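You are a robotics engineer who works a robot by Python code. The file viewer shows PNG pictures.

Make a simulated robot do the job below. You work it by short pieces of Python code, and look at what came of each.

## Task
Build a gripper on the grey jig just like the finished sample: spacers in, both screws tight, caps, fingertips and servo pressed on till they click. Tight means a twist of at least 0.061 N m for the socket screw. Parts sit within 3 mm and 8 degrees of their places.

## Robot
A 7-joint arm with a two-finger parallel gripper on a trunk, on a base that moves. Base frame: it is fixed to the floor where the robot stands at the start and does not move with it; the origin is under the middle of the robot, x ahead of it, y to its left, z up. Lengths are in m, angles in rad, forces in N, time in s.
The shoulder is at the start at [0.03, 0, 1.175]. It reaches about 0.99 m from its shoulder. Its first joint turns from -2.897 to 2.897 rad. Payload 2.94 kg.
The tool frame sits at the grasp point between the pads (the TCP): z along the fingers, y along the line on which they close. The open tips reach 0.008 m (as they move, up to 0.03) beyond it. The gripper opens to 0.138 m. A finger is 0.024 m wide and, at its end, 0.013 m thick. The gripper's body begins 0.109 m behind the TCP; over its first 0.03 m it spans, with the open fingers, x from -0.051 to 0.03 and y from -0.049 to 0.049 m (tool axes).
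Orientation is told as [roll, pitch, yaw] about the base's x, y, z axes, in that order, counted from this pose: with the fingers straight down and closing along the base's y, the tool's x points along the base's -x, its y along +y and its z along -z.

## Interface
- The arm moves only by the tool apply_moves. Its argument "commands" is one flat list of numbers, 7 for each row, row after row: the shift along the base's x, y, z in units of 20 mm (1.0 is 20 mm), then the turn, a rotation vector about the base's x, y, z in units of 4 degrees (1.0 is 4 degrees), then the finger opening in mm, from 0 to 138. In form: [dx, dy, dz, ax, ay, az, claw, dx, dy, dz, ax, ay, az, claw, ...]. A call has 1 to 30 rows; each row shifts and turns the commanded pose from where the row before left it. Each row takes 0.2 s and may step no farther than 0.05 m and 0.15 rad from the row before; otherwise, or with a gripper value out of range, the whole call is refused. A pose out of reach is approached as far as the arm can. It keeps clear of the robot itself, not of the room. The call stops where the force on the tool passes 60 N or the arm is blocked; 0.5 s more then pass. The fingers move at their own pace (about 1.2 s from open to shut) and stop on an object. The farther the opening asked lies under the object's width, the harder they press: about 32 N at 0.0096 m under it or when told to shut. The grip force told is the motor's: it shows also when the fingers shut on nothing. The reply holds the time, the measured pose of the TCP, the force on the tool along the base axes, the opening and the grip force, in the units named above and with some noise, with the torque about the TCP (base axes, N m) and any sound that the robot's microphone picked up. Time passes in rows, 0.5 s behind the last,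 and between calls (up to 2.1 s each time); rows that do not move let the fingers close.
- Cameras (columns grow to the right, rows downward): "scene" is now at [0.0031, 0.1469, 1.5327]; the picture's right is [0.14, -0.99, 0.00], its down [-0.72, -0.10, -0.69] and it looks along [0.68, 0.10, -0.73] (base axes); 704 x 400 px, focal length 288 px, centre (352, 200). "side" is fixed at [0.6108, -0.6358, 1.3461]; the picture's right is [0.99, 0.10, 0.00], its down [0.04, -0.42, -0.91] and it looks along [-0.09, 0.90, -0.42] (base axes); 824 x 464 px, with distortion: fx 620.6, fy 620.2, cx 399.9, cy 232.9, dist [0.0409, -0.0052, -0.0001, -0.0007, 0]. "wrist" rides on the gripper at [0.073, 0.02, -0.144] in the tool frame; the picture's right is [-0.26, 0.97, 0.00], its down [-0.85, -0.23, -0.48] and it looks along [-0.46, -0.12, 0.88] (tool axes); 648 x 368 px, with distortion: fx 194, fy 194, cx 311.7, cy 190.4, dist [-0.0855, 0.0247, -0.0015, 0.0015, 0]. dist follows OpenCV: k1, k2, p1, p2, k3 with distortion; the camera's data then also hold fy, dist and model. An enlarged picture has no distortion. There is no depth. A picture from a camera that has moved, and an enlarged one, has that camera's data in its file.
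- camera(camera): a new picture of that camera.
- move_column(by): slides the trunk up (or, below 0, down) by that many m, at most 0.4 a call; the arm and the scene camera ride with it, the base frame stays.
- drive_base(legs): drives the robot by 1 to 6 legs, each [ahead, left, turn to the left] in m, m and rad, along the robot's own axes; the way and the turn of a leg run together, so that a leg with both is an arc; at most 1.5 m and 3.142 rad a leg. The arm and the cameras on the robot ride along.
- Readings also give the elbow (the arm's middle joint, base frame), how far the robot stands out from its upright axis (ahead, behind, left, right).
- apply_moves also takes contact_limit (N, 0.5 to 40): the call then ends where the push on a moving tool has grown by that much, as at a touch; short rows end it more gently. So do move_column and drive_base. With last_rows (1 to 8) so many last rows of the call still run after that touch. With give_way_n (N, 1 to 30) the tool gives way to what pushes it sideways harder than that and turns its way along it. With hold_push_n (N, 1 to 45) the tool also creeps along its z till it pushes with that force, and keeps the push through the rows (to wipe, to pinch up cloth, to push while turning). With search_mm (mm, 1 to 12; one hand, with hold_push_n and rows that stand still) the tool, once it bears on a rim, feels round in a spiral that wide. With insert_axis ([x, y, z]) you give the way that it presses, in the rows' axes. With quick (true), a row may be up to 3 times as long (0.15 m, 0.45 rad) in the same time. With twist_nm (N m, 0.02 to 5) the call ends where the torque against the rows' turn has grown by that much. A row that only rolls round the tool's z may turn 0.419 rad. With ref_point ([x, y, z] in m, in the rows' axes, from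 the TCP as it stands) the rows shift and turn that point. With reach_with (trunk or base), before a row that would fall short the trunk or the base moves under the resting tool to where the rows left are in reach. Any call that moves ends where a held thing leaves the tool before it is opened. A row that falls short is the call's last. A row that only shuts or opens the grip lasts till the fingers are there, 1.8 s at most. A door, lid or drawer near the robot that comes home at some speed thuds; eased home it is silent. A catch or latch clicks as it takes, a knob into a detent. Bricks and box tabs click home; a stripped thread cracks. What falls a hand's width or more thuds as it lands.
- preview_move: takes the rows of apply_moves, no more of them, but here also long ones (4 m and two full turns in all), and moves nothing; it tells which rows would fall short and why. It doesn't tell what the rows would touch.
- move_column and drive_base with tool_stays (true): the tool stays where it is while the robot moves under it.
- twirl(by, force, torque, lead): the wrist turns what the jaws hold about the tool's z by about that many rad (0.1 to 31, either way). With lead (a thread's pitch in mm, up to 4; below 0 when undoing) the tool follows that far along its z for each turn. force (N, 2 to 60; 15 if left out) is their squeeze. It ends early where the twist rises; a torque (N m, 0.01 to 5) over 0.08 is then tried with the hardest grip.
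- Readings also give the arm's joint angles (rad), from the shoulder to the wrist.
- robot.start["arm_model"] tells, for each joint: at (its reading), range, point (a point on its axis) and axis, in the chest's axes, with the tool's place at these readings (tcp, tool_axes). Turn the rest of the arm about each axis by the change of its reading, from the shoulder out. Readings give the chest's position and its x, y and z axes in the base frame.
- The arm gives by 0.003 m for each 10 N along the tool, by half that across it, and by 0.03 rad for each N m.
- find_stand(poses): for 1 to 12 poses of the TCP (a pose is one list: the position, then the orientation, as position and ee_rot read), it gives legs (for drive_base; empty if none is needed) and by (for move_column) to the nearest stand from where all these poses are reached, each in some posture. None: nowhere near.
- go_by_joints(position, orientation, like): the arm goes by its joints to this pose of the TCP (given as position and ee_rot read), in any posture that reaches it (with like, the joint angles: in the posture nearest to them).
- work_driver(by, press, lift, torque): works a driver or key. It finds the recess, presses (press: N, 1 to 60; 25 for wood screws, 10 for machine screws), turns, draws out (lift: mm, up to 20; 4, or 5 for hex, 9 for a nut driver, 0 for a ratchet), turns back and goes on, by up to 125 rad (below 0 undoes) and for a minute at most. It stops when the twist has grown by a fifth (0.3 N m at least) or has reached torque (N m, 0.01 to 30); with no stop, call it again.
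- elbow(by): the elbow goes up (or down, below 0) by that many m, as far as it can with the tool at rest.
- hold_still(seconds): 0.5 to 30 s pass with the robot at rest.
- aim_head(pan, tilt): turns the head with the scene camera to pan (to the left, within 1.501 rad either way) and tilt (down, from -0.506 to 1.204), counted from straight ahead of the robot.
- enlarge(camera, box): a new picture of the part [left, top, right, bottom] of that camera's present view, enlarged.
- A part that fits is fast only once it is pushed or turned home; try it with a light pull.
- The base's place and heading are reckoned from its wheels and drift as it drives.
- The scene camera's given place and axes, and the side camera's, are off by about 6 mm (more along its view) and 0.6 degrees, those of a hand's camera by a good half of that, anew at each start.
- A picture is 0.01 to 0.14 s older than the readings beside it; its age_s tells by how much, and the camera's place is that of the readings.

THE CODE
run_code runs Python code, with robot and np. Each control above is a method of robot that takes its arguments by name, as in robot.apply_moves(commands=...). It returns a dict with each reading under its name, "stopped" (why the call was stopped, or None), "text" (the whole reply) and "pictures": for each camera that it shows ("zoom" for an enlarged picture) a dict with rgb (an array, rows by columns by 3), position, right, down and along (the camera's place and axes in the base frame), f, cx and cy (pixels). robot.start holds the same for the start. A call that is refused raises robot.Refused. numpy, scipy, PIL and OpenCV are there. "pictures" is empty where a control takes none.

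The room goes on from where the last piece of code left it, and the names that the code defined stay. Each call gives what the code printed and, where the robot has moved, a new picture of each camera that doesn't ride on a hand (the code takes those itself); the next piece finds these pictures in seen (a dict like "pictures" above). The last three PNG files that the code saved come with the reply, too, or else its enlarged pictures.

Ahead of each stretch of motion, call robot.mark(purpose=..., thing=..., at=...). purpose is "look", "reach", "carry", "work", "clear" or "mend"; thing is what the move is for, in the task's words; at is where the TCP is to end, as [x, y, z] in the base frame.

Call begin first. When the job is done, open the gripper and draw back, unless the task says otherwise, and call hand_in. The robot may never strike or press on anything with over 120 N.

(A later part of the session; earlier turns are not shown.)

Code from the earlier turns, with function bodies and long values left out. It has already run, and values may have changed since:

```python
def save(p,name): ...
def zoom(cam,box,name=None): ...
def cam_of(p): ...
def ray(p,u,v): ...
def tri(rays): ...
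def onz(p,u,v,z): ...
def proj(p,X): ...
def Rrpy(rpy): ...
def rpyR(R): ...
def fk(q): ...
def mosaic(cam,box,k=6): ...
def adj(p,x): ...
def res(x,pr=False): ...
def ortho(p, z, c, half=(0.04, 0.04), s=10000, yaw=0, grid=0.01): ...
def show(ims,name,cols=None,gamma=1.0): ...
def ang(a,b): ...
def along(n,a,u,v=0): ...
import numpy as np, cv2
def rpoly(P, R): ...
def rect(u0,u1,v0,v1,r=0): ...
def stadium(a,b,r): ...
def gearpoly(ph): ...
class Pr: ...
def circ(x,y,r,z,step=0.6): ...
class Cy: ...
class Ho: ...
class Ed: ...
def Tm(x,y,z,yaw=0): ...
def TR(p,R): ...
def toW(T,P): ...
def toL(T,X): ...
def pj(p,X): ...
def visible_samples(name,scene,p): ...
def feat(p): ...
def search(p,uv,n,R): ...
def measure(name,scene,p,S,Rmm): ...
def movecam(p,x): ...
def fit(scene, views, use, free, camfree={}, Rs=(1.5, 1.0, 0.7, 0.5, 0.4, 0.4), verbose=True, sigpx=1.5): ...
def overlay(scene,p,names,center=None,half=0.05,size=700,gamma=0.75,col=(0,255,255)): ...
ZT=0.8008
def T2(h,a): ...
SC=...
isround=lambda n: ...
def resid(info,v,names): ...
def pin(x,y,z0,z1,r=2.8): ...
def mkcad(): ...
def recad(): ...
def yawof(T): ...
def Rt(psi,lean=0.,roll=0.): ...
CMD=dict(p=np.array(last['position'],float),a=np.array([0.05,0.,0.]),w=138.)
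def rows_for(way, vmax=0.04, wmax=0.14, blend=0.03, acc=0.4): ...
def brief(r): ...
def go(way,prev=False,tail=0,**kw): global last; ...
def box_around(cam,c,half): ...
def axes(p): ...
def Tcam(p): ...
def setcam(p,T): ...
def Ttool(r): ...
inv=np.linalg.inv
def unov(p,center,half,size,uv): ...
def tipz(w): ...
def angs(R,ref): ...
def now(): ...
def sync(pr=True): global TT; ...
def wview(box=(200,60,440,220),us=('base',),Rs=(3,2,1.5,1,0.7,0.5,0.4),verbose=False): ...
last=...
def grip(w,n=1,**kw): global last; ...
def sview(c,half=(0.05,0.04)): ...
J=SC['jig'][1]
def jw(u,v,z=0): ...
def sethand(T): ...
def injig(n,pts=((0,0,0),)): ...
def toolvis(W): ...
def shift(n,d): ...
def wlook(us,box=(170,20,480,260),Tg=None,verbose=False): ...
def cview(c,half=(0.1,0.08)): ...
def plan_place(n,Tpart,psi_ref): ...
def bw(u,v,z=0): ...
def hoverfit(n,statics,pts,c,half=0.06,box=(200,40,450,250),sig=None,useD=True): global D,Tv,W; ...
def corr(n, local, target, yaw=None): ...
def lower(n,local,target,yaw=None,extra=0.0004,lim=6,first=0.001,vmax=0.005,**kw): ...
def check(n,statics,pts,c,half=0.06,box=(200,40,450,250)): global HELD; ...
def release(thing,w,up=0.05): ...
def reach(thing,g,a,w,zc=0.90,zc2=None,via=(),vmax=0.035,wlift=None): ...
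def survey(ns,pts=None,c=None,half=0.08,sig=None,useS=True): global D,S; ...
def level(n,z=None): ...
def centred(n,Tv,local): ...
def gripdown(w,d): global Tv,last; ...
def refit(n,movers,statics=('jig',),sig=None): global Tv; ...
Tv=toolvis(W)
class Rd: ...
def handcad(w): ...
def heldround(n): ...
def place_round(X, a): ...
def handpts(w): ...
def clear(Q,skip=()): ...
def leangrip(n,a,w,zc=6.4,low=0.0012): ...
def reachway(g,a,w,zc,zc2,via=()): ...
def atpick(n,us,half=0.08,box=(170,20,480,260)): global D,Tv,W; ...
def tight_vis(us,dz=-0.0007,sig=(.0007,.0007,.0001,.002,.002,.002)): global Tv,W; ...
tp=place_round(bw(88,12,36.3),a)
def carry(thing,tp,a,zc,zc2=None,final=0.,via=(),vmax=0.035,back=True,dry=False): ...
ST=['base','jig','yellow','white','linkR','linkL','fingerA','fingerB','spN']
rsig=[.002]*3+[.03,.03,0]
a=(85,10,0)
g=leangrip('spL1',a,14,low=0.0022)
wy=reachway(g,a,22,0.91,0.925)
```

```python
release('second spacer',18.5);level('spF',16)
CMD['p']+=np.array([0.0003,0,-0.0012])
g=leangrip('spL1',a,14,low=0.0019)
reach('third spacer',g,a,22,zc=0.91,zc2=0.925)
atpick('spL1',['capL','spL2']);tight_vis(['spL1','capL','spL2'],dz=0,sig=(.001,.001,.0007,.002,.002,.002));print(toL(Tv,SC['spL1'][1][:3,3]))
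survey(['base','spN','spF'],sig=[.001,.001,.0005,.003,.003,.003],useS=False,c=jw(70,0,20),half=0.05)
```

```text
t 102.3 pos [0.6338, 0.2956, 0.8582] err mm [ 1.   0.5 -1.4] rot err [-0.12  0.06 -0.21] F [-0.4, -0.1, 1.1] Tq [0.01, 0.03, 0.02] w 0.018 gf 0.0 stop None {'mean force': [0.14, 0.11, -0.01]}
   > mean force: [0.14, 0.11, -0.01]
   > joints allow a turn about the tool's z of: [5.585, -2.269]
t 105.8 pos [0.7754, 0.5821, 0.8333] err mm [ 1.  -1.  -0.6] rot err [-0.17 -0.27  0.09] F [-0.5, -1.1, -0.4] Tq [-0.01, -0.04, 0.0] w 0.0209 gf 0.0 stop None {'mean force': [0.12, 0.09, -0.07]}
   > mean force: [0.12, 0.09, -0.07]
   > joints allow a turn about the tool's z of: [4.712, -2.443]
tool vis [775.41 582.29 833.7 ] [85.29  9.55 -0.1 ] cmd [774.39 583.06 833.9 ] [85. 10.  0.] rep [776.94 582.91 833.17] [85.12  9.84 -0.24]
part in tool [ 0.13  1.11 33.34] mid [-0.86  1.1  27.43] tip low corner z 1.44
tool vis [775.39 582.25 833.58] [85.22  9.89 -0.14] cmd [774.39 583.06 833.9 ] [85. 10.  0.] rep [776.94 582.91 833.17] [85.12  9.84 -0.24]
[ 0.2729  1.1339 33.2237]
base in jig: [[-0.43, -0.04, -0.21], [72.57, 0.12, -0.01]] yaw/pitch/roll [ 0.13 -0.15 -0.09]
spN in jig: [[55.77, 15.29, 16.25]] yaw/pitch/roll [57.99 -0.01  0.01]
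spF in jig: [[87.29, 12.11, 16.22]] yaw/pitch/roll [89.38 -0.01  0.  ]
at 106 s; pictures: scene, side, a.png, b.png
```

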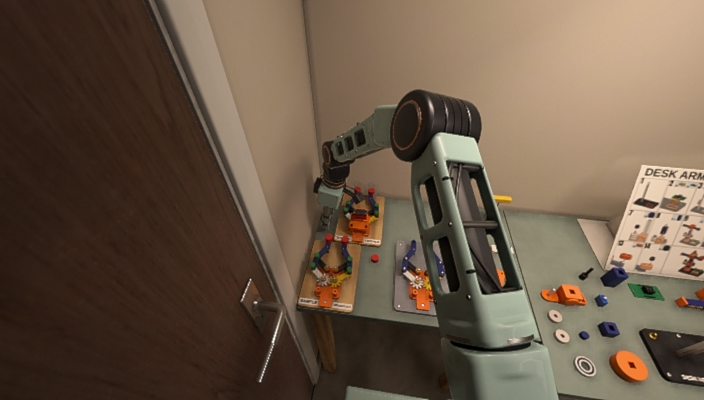

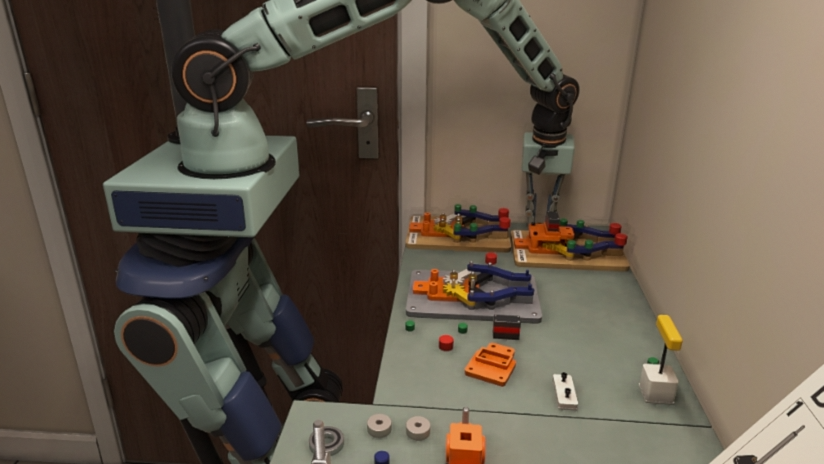

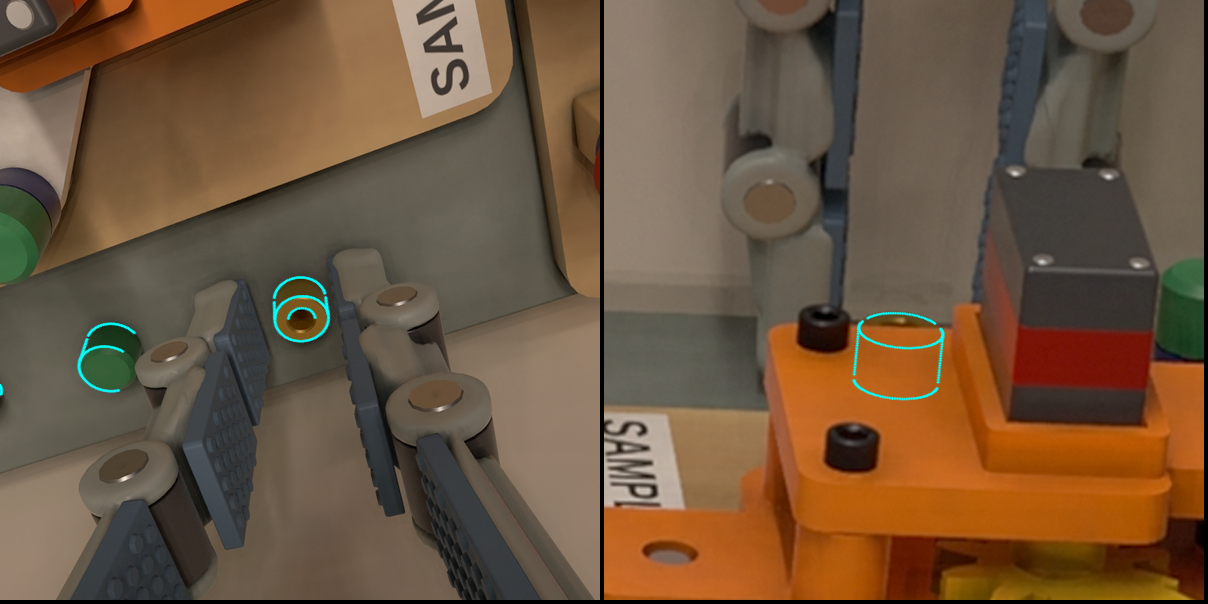

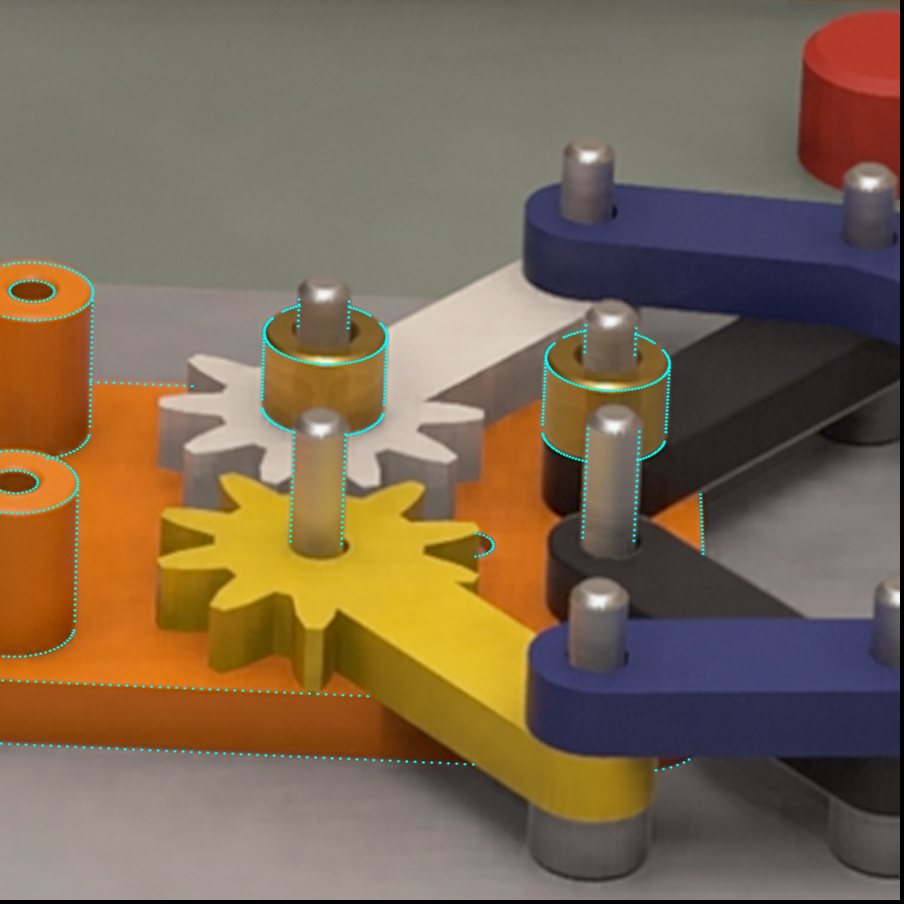

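```python
level('base',0);level('spN',16);level('spF',16)
grip(6,2);HELD=heldround('spL1')
a=(90,10,0);tp=place_round(bw(56,-15.5,36.3),a)
carry('third spacer',tp,a,0.93,0.905,final=0.02)
ST=['base','jig','yellow','white','linkR','linkL','fingerA','fingerB','spN','spF']
T=hoverfit('spL1',ST,((0,0,0),(0,0,9.7)),jw(60,-15,30),half=0.04,sig=rsig)
refit('spL1',['base','yellow','fingerB','linkL'],sig=rsig);print(toL(J,bw(56,-15.5,32)))
```

```text
t 106.8 pos [0.7755, 0.582, 0.8332] err mm [ 1.1 -1.1 -0.7] rot err [-0.11 -0.22 -0.41] F [0.0, 0.6, 0.2] Tq [-0.03, 0.0, -0.03] w 0.0129 gf 20.0 stop None {'mean force': [0.18, 0.11, -0.08]}
   > mean force: [0.18, 0.11, -0.08]
   > joints allow a turn about the tool's z of: [4.712, -2.443]
clearance mm {'wally': 13.4, 'table': 2.2, 'board2': 19.7, 's2servo': 20.9, 's2fing': 25.1}
t 110.3 pos [0.6014, 0.267, 0.88] err mm [-0.  -0.1  0.1] rot err [-0.32  0.23 -0.29] F [-1.2, 0.1, 0.2] Tq [-0.01, 0.01, 0.02] w 0.0129 gf 20.0 stop None {'mean force': [0.5, 0.09, -0.31]}
   > mean force: [0.5, 0.09, -0.31]
   > joints allow a turn about the tool's z of: [5.76, -2.269]
   spL1 d mm [-0.16  0.46  0.33] deg [-1.34 -0.74  0.  ] | sd [0.1  0.15 0.13] [0.59 0.75 0.  ]
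   W d mm [-0.03  0.04  0.02] deg [-0.01 -0.   -0.  ] | sd [0.11 0.12 0.09] [0.04 0.02 0.02]
spL1 in jig: [[55.33, -15.14, 36.16], [55.22, -14.87, 45.86]] yaw/pitch/roll [ 3.9  -0.51 -1.59]
tool vis [601.23 267.09 879.44] [89.49  9.67 -0.04] cmd [601.44 267.08 879.87] [90. 10.  0.] rep [601.67 267.61 880.41] [89.54  9.65  0.2 ]
spL1 in jig: [[55.41, -15.15, 36.16]] yaw/pitch/roll [ 3.9  -0.75 -1.81]
base in jig: [[-0.41, -0.28, 0.0], [72.58, 0.14, 0.0]] yaw/pitch/roll [0.33 0.   0.  ]
yellow in jig: [[55.92, -15.57, 8.0], [85.63, -50.69, 32.0]] yaw/pitch/roll [-49.77   0.     0.  ]
fingerB in jig: [[85.7, -50.48, 16.0], [117.72, -47.12, 16.0], [156.23, -24.1, 16.0]] yaw/pitch/roll [-0.26  0.    0.  ]
linkL in jig: [[87.9, -12.1, 8.0], [117.62, -47.21, 32.0]] yaw/pitch/roll [-49.75   0.     0.  ]
tool vis [601.27 267.09 879.51] [89.6   9.6  -0.07] cmd [601.44 267.08 879.87] [90. 10.  0.] rep [601.67 267.61 880.41] [89.54  9.65  0.2 ]
[ 55.6735 -15.4567  32.    ]
at 110 s; pictures: scene, side, a.png
```

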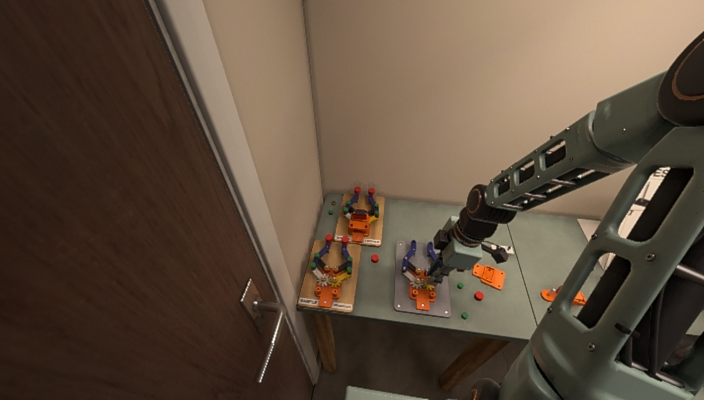

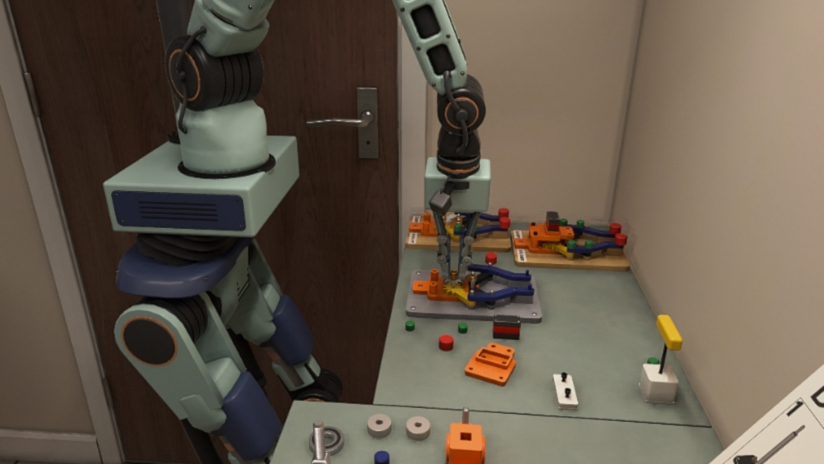

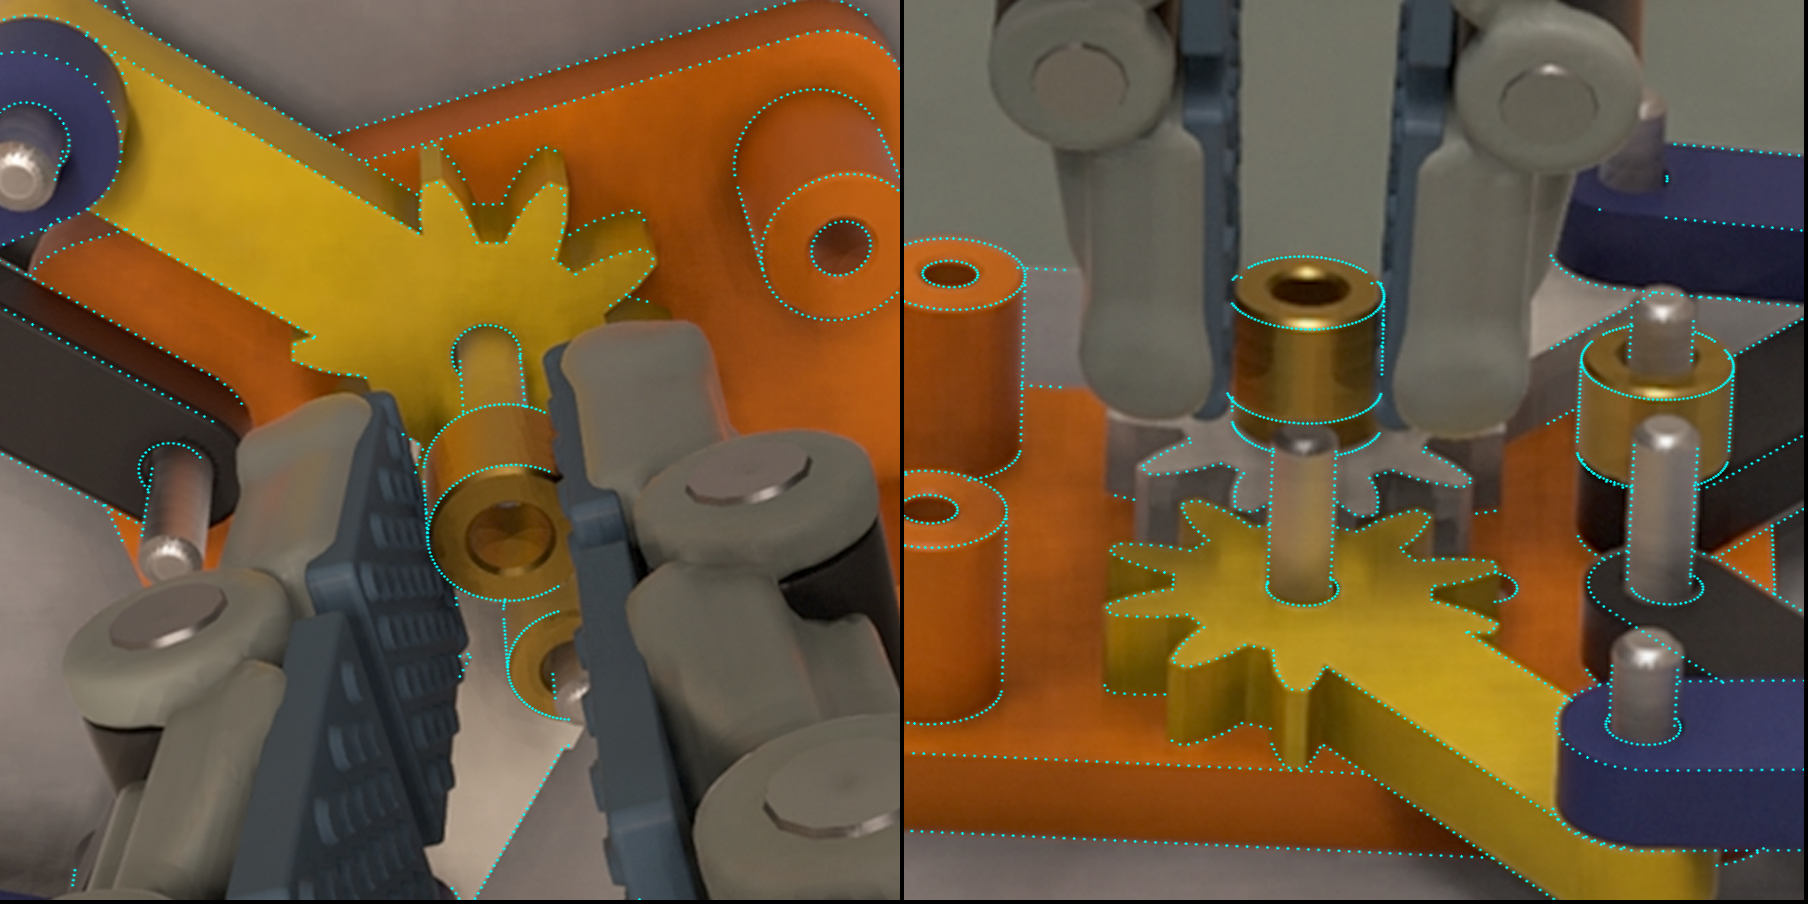

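```python
HELD=inv(Tv)@SC['spL1'][1]
lower('spL1',(0,0,2),bw(56,-15.5,18.1),None,first=0.0015,extra=0.0,vmax=0.005)
T=hoverfit('spL1',ST,((0,0,0),(0,0,9.7)),jw(60,-15,20),half=0.04,sig=rsig)
a=(60,12,0);g=leangrip('spL2',a,14,low=0.0019);print(g)
wy=reachway(g,a,21,0.915,0.925);clear(rows_for(wy,vmax=0.035,blend=0.025)[1]);go(wy,prev=True,vmax=0.035,blend=0.025)
Rr=Rt(*a);wr=g-Rr[:,2]*0.272;print(wr,np.linalg.norm(wr-[0.2355,0.28,1.175]))
```

```text
correction [  0.3   -0.36 -20.06] 0.0
t 112.2 pos [0.6022, 0.267, 0.8601] err mm [0.5 0.3 0.3] rot err [-0.32  0.23 -0.29] F [-0.7, -0.9, 0.2] Tq [0.01, 0.0, -0.01] w 0.0129 gf 19.5 stop None {}
   > joints allow a turn about the tool's z of: [5.76, -2.269]
   spL1 d mm [-0.07 -0.14  0.13] deg [ 0.08 -0.3   0.  ] | sd [0.1  0.16 0.16] [0.68 0.8  0.  ]
   W d mm [-0.02  0.05  0.04] deg [-0.02 -0.   -0.  ] | sd [0.1  0.1  0.08] [0.03 0.02 0.02]
spL1 in jig: [[55.83, -16.07, 16.84], [55.64, -15.78, 26.53]] yaw/pitch/roll [ 3.9  -1.01 -1.76]
tool vis [601.79 266.34 860.07] [89.59  9.56 -0.04] cmd [601.74 266.72 859.8 ] [90. 10.  0.] rep [602.2  266.76 859.9 ] [89.42  9.65  0.19]
[0.8678 0.577  0.8341]
clearance mm {'wallx': 11.8, 'wally': 18.1, 'table': 1.6, 'board2': 5.1, 's2servo': 11.5, 's2fing': 20.8, 's2tip': 21.6}
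17 rows every row is in reach
[0.8395 0.528  1.1002] 0.6572125760011813
at 112 s; pictures: scene, side, a.png
```

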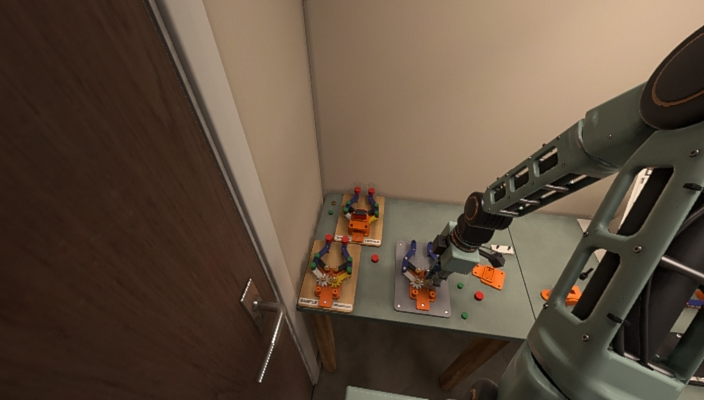

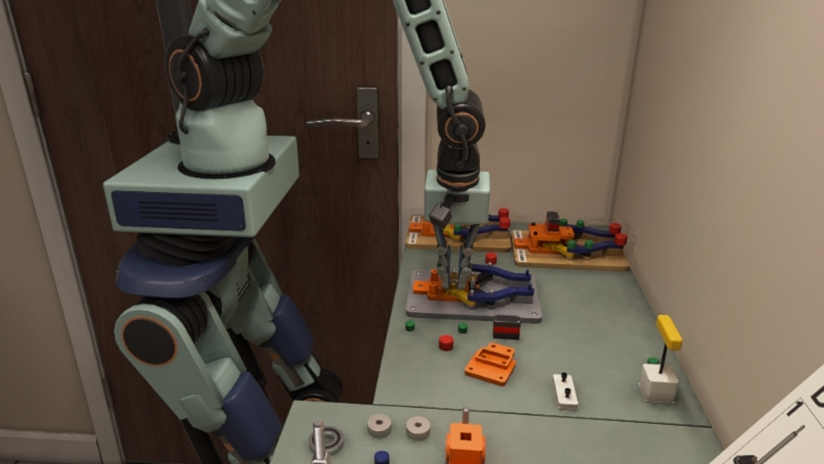

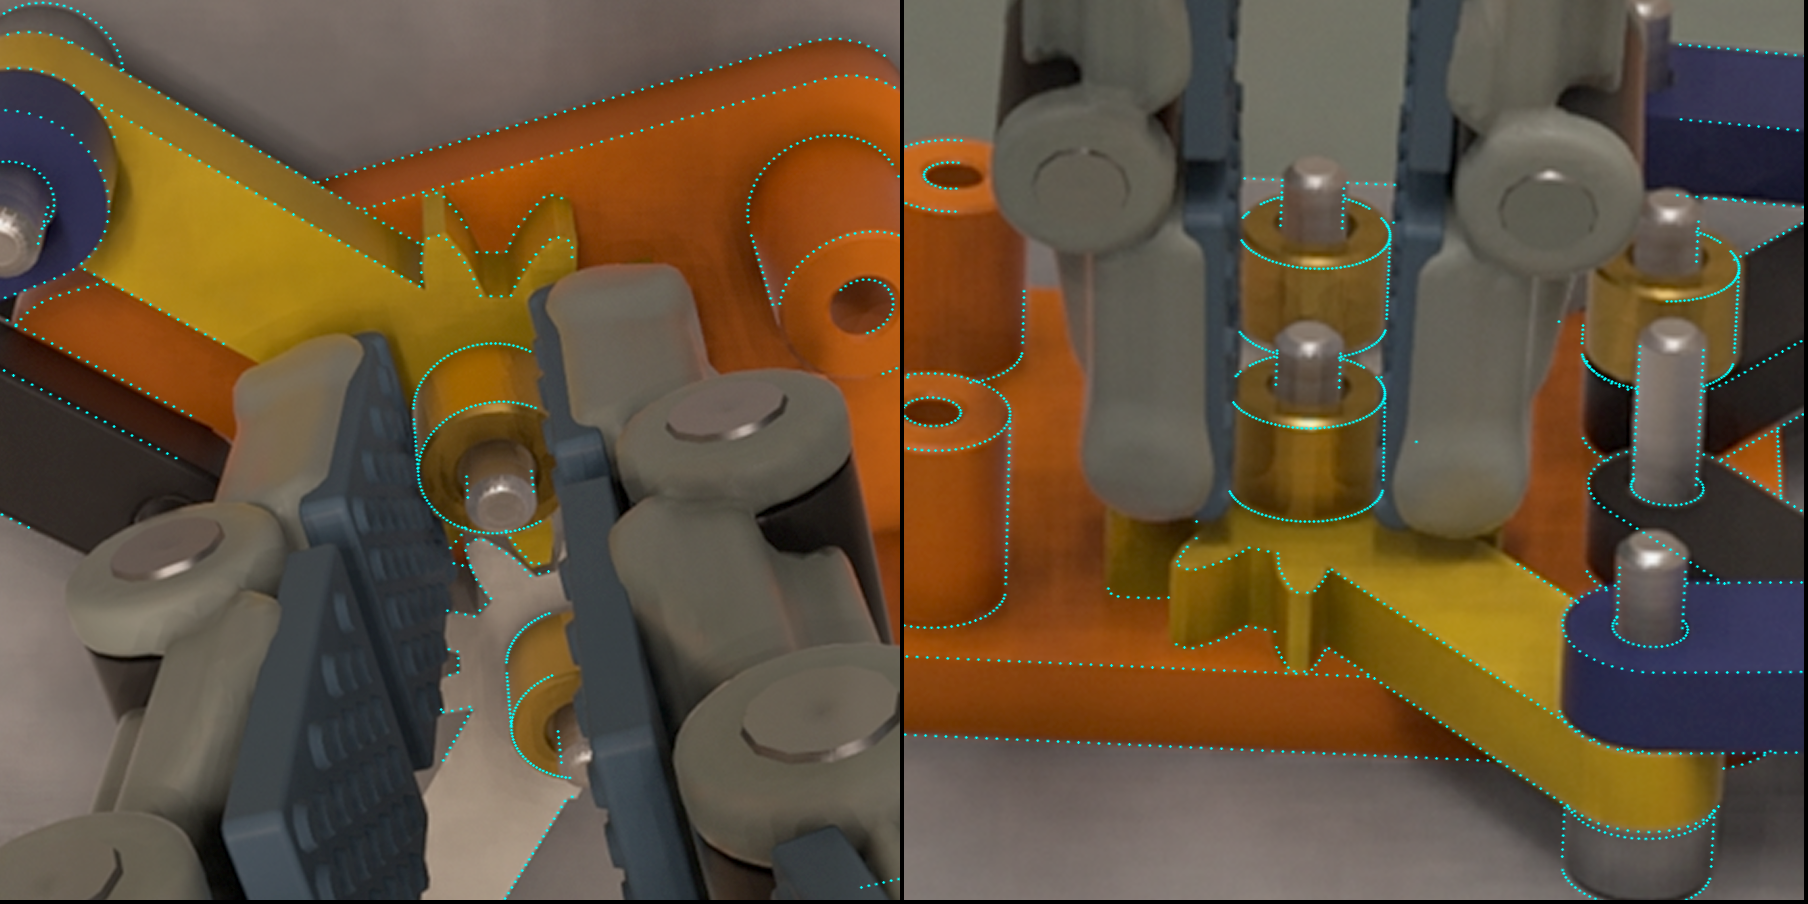

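```python
release('third spacer',18);level('spL1',16)
reach('fourth spacer',g,a,21,zc=0.92,zc2=0.935)
atpick('spL2',['capL']);tight_vis(['capL','spL2'],dz=0,sig=(.001,.001,.0005,.002,.002,.002));print(toL(Tv,SC['spL2'][1][:3,3]))
```

```text
t 112.8 pos [0.602, 0.2673, 0.86] err mm [0.3 0.6 0.2] rot err [ 0.26  0.39 -0.32] F [-0.1, -0.1, -1.1] Tq [0.0, 0.0, 0.01] w 0.0175 gf 0.1 stop None {'mean force': [0.03, 0.21, -0.11]}
   > mean force: [0.03, 0.21, -0.11]
   > joints allow a turn about the tool's z of: [5.76, -2.269]
t 116.9 pos [0.8693, 0.5783, 0.834] err mm [ 1.5  1.3 -0.1] rot err [-0.04  0.22  0.14] F [0.3, -0.7, 0.4] Tq [0.0, 0.01, 0.0] w 0.0203 gf 0.1 stop None {'mean force': [0.78, -0.15, 0.1]}
   > mean force: [0.78, -0.15, 0.1]
   > joints allow a turn about the tool's z of: [4.014, -2.793]
tool vis [868.23 577.74 833.94] [59.83 11.63 -0.04] cmd [867.77 577.02 834.14] [60. 12.  0.] rep [868.28 577.55 834.8 ] [60.09 11.79  0.14]
part in tool [ 1.91  0.07 33.44] mid [ 0.7   0.07 27.56] tip low corner z 1.45
tool vis [868.2  577.62 833.94] [59.82 11.91  0.05] cmd [867.77 577.02 834.14] [60. 12.  0.] rep [868.28 577.55 834.8 ] [60.09 11.79  0.14]
[ 1.9595  0.0607 33.4528]
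at 117 s; pictures: scene, side, a.png
```

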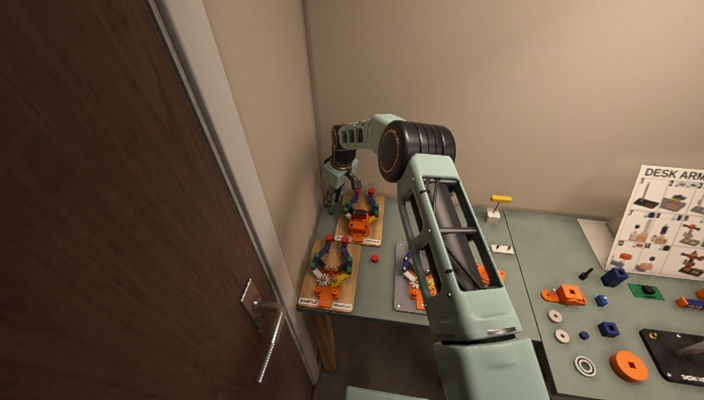

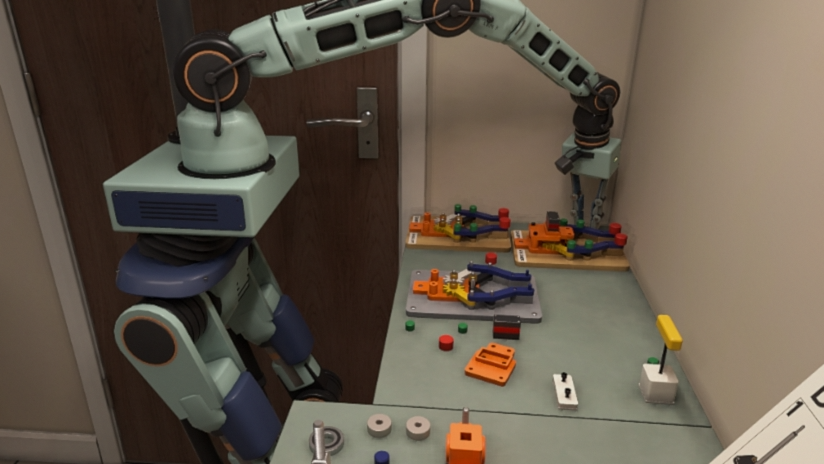

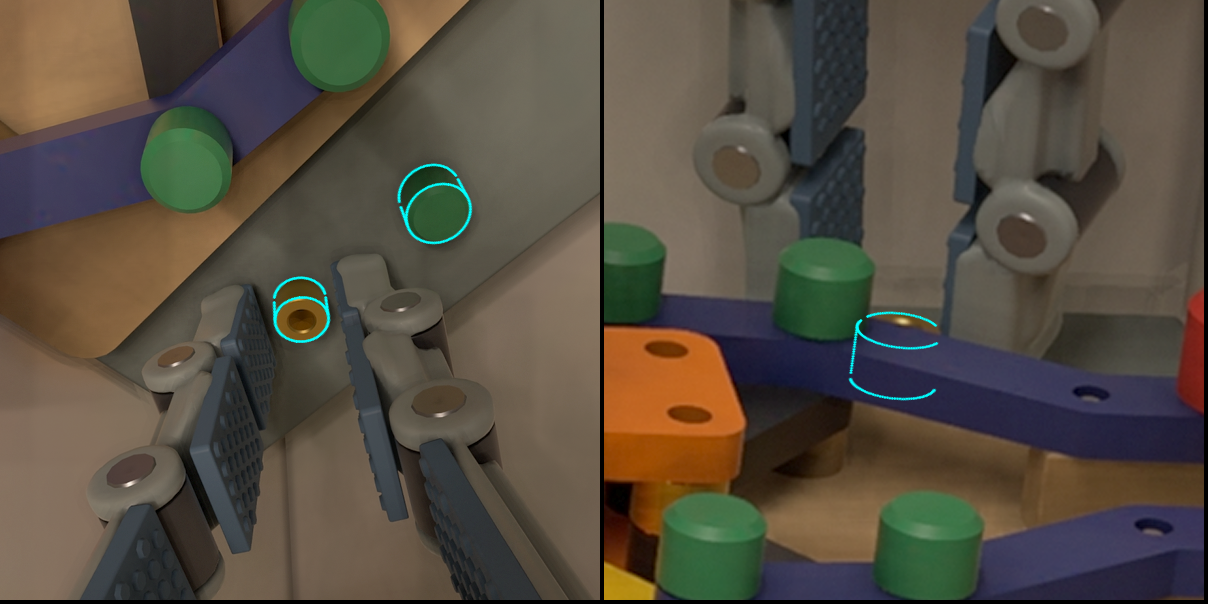

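```python
grip(6,2);HELD=heldround('spL2')
a=(90,12,0);tp=place_round(bw(88,-12,36.3),a)
carry('fourth spacer',tp,a,0.945,0.915,final=0.02)
ST=['base','jig','yellow','white','linkR','linkL','fingerA','fingerB','spN','spF','spL1']
T=hoverfit('spL2',ST,((0,0,0),(0,0,9.7)),jw(85,-15,30),half=0.04,sig=rsig)
refit('spL2',['base','yellow','fingerB','linkL','spL1'],sig=rsig);print(toL(J,bw(88,-12,32)))
```

```text
t 118.1 pos [0.8692, 0.5784, 0.8341] err mm [ 1.4  1.4 -0. ] rot err [0.06 0.16 0.14] F [-0.7, 0.1, 1.0] Tq [-0.01, 0.01, -0.01] w 0.0129 gf 19.4 stop None {'mean force': [0.06, 0.01, -0.13]}
   > mean force: [0.06, 0.01, -0.13]
   > joints allow a turn about the tool's z of: [4.014, -2.793]
clearance mm {'wallx': 11.8, 'wally': 18.1, 'table': 2.2, 'board2': 7.8, 's2servo': 25.4, 's2fing': 21.4, 's2tip': 24.4}
t 122.1 pos [0.634, 0.2711, 0.8796] err mm [ 0.6 -0.3 -0.6] rot err [ 0.03  0.17 -0.35] F [0.4, -0.5, -0.5] Tq [0.02, -0.04, 0.01] w 0.0129 gf 18.9 stop None {'mean force': [0.08, 0.04, -0.27]}
   > mean force: [0.08, 0.04, -0.27]
   > joints allow a turn about the tool's z of: [5.76, -2.269]
   spL2 d mm [-0.19  0.76 -0.82] deg [ 0.92 -0.8   0.  ] | sd [0.11 0.16 0.14] [0.62 0.8  0.  ]
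   W d mm [-0.04 -0.04 -0.03] deg [ 0.01 -0.01 -0.  ] | sd [0.09 0.1  0.08] [0.03 0.02 0.01]
spL2 in jig: [[86.98, -11.82, 36.07], [86.82, -11.99, 45.77]] yaw/pitch/roll [29.32 -1.31  0.42]
tool vis [632.85 270.58 880.82] [89.6  12.02 -0.09] cmd [633.44 271.41 880.23] [90. 12.  0.] rep [633.65 271.11 880.86] [89.64 12.11  0.16]
spL2 in jig: [[86.86, -12.1, 36.23]] yaw/pitch/roll [29.33 -1.88  0.21]
base in jig: [[-0.3, -0.26, 0.0], [72.7, -0.25, 0.0]] yaw/pitch/roll [0.01 0.   0.  ]
yellow in jig: [[55.84, -15.54, 8.0], [85.43, -50.76, 32.0]] yaw/pitch/roll [-49.96   0.     0.  ]
fingerB in jig: [[85.48, -50.6, 16.0], [117.49, -47.26, 16.0], [156.01, -24.24, 16.0]] yaw/pitch/roll [-0.28  0.    0.  ]
linkL in jig: [[87.71, -12.19, 8.0], [117.38, -47.34, 32.0]] yaw/pitch/roll [-49.83   0.     0.  ]
spL1 in jig: [[55.76, -15.58, 16.0]] yaw/pitch/roll [3.9 0.  0. ]
tool vis [632.68 270.45 880.61] [89.58 12.18 -0.18] cmd [633.44 271.41 880.23] [90. 12.  0.] rep [633.65 271.11 880.86] [89.64 12.11  0.16]
[ 87.7066 -12.2469  32.    ]
at 122 s; pictures: scene, side, a.png
```

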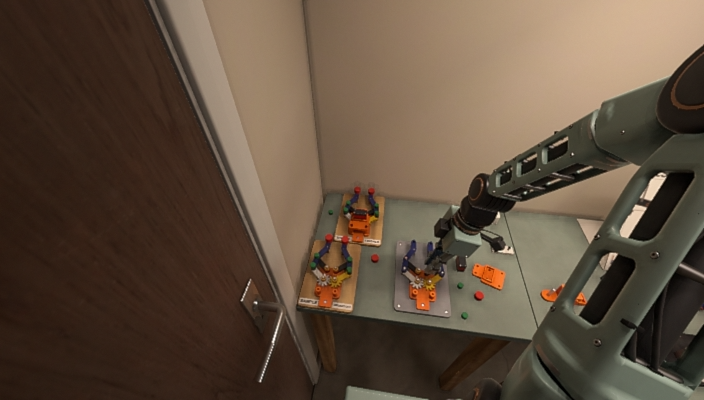

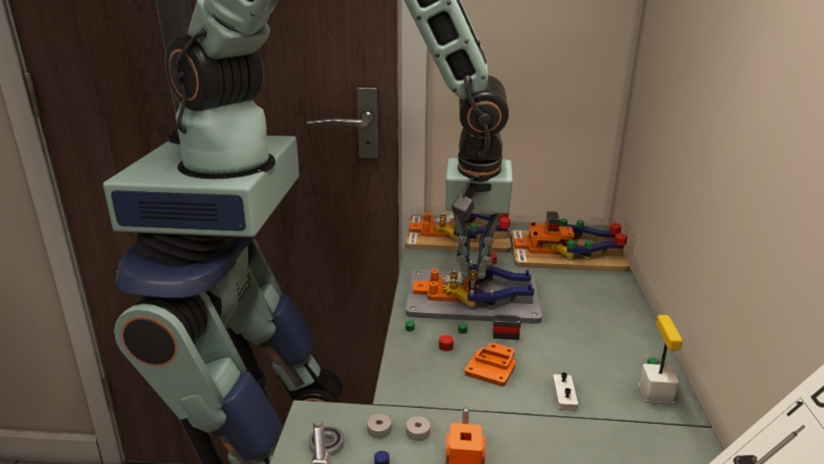

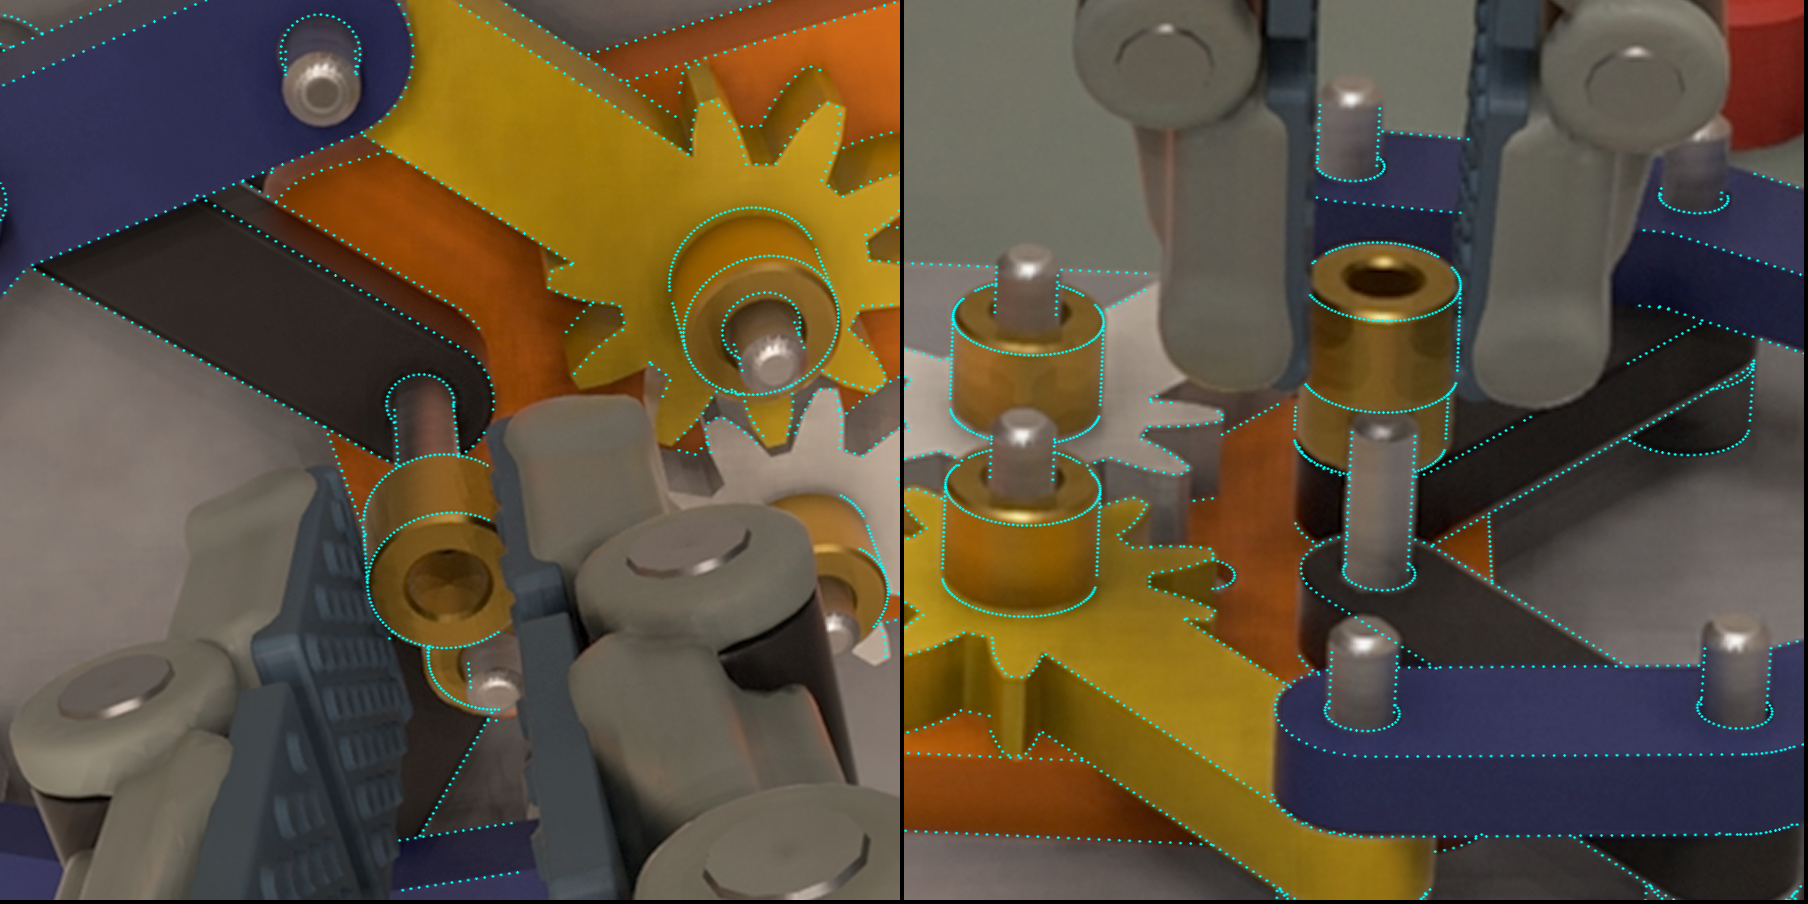

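```python
HELD=inv(Tv)@SC['spL2'][1]
lower('spL2',(0,0,2),bw(88,-12,18.0),None,first=0.0015,extra=0.0,vmax=0.005)
T=hoverfit('spL2',ST,((0,0,0),(0,0,9.7)),jw(85,-15,20),half=0.04,sig=rsig)
```

```text
correction [  0.9   -0.1  -20.23] 0.0
t 124.3 pos [0.6358, 0.2702, 0.8587] err mm [ 1.5 -1.1 -1.3] rot err [ 0.03  0.17 -0.35] F [-0.5, 0.3, 1.1] Tq [-0.02, -0.01, 0.07] w 0.0129 gf 19.1 stop stopped in row 7: the force on the tool changed by as much as was asked; the commanded pose now lies on the row's line, as far along as the tool got {}
   > joints allow a turn about the tool's z of: [5.76, -2.269]
   > stopped in row 7: the force on the tool changed by as much as was asked; the commanded pose now lies on the row's line, as far along as the tool got
   spL2 d mm [ 0.09  0.36 -0.26] deg [0.73 0.13 0.  ] | sd [0.11 0.17 0.17] [0.65 0.79 0.  ]
   W d mm [-0.03  0.02  0.03] deg [-0.01 -0.   -0.01] | sd [0.08 0.08 0.07] [0.03 0.02 0.01]
spL2 in jig: [[88.19, -11.96, 16.3], [87.97, -12.26, 26.0]] yaw/pitch/roll [29.31 -2.    0.91]
tool vis [633.97 270.27 860.96] [89.56 12.12 -0.07] cmd [635.8 270.2 858.7] [90. 12.  0.] rep [635.44 270.6  860.34] [89.54 12.03  0.11]
at 124 s; pictures: scene, side, a.png
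```

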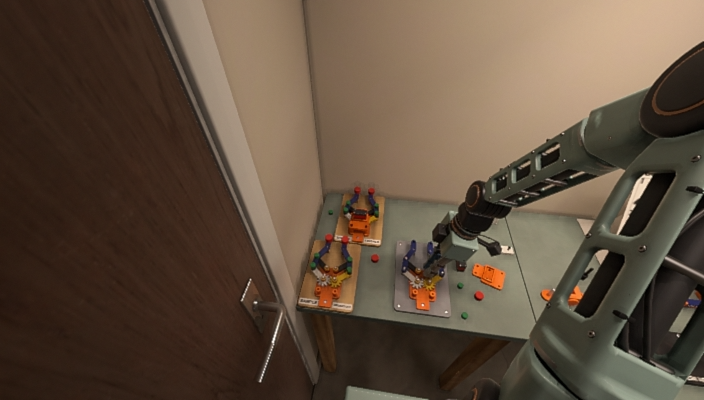

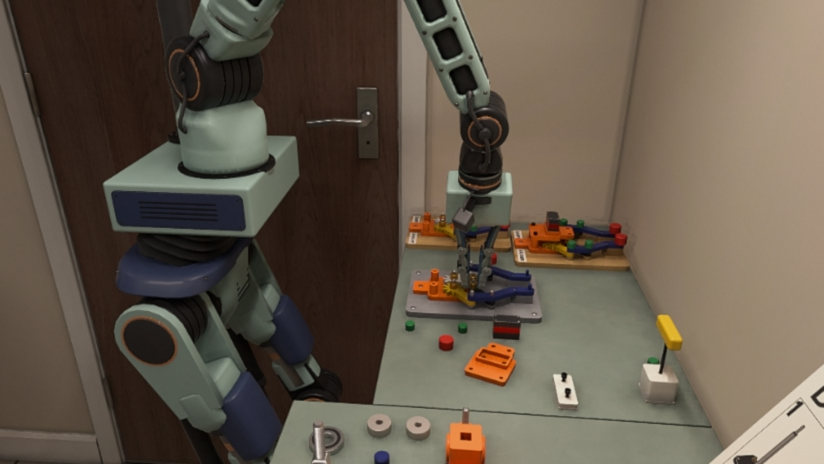

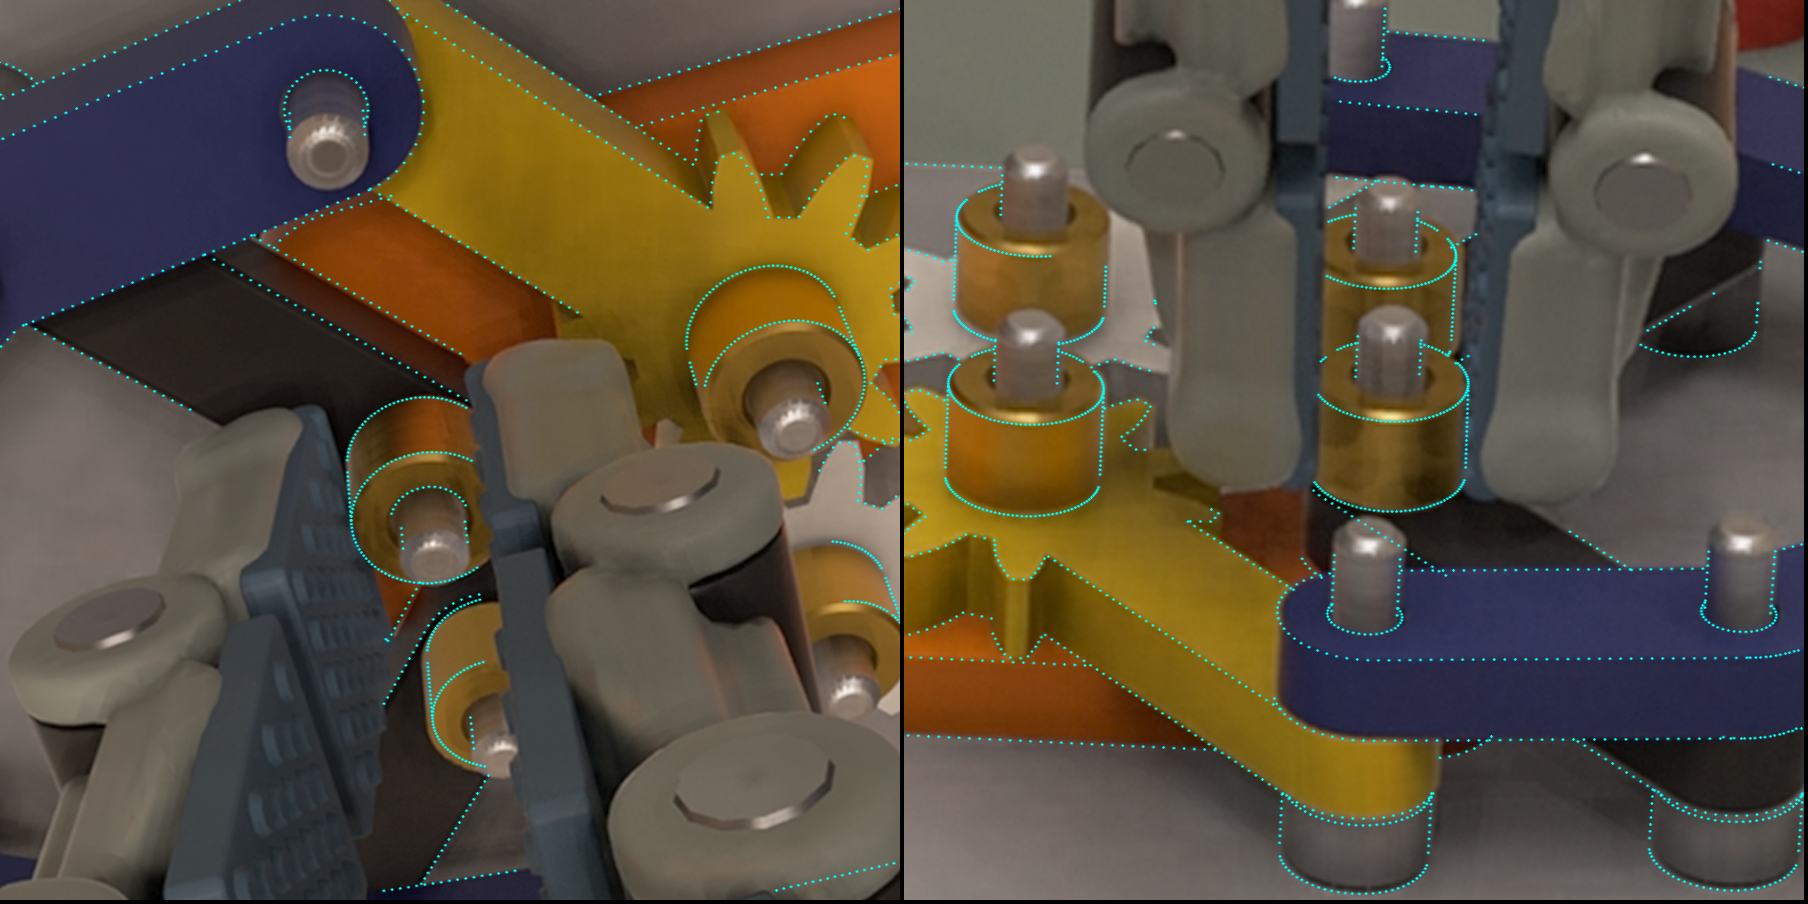

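```python
CMD['p']=Tv[:3,3].copy()+[0.0003,0.0003,0]
release('fourth spacer',18);level('spL2',16)
g=toW(SC['bridge'][1],(30,0,0));psi=yawof(SC['bridge'][1]);g[2]=ZT+0.002+tipz(59)
reach('bridge',g,psi,72,zc=0.90,zc2=0.885)
atpick('bridge',['redR','servo','scr1','scr2','jig'],half=0.09)
survey(['base','spN','spF','spL1','spL2','fingerA','fingerB','yellow','white'],sig=[.001,.001,.0005,.003,.003,.01],useS=True,c=jw(85,0,20),half=0.09)
```

```text
t 124.8 pos [0.6357, 0.2703, 0.8586] err mm [ 1.4 -0.3 -2.4] rot err [ 0.03  0.22 -0.34] F [0.1, -0.3, 0.2] Tq [-0.04, 0.05, -0.01] w 0.0175 gf 0.0 stop None {'mean force': [-0.04, -0.03, -0.12]}
   > mean force: [-0.04, -0.03, -0.12]
   > joints allow a turn about the tool's z of: [5.76, -2.269]
t 127.1 pos [0.6623, 0.1001, 0.8302] err mm [-0.2  0.1 -1.3] rot err [-0.05 -0.29 -0.06] F [-0.7, -0.4, 0.0] Tq [-0.03, 0.0, -0.03] w 0.0721 gf 0.0 stop None {'mean force': [0.05, -0.25, -0.06]}
   > mean force: [0.05, -0.25, -0.06]
   > joints allow a turn about the tool's z of: [5.585, -2.269]
tool vis [662.58 100.25 830.46] [68.72  0.16 -0.48] cmd [662.54 100.03 831.54] [68.81  0.    0.  ] rep [664.32  99.82 831.26] [68.73 -0.05 -0.35]
part in tool [30.29  0.16 29.57] mid [30.28  0.11 23.57] tip low corner z 2.41
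base in jig: [[0.05, -0.32, -0.05], [73.05, -0.15, 0.02]] yaw/pitch/roll [ 0.13 -0.06 -0.05]
spN in jig: [[56.09, 15.36, 16.38]] yaw/pitch/roll [57.99 -0.   -0.01]
spF in jig: [[88.1, 12.3, 16.11]] yaw/pitch/roll [89.38 -0.    0.  ]
spL1 in jig: [[55.85, -15.7, 16.31]] yaw/pitch/roll [ 3.9  -0.    0.02]
spL2 in jig: [[88.09, -12.27, 16.49]] yaw/pitch/roll [29.31  0.    0.  ]
fingerA in jig: [[85.83, 50.33, 15.71], [117.83, 46.86, 15.73], [156.25, 23.7, 15.78]] yaw/pitch/roll [ 0.06 -0.02 -0.09]
fingerB in jig: [[85.64, -50.6, 16.17], [117.66, -47.27, 16.16], [156.19, -24.29, 16.15]] yaw/pitch/roll [-0.32  0.02  0.03]
yellow in jig: [[56.03, -15.48, 8.04], [85.61, -50.74, 32.01]] yaw/pitch/roll [-49.98   0.04   0.04]
white in jig: [[55.8, 15.09, 8.12], [85.21, 50.44, 32.16]] yaw/pitch/roll [50.22 -0.05 -0.04]
at 127 s; pictures: scene, side, a.png, b.png
```

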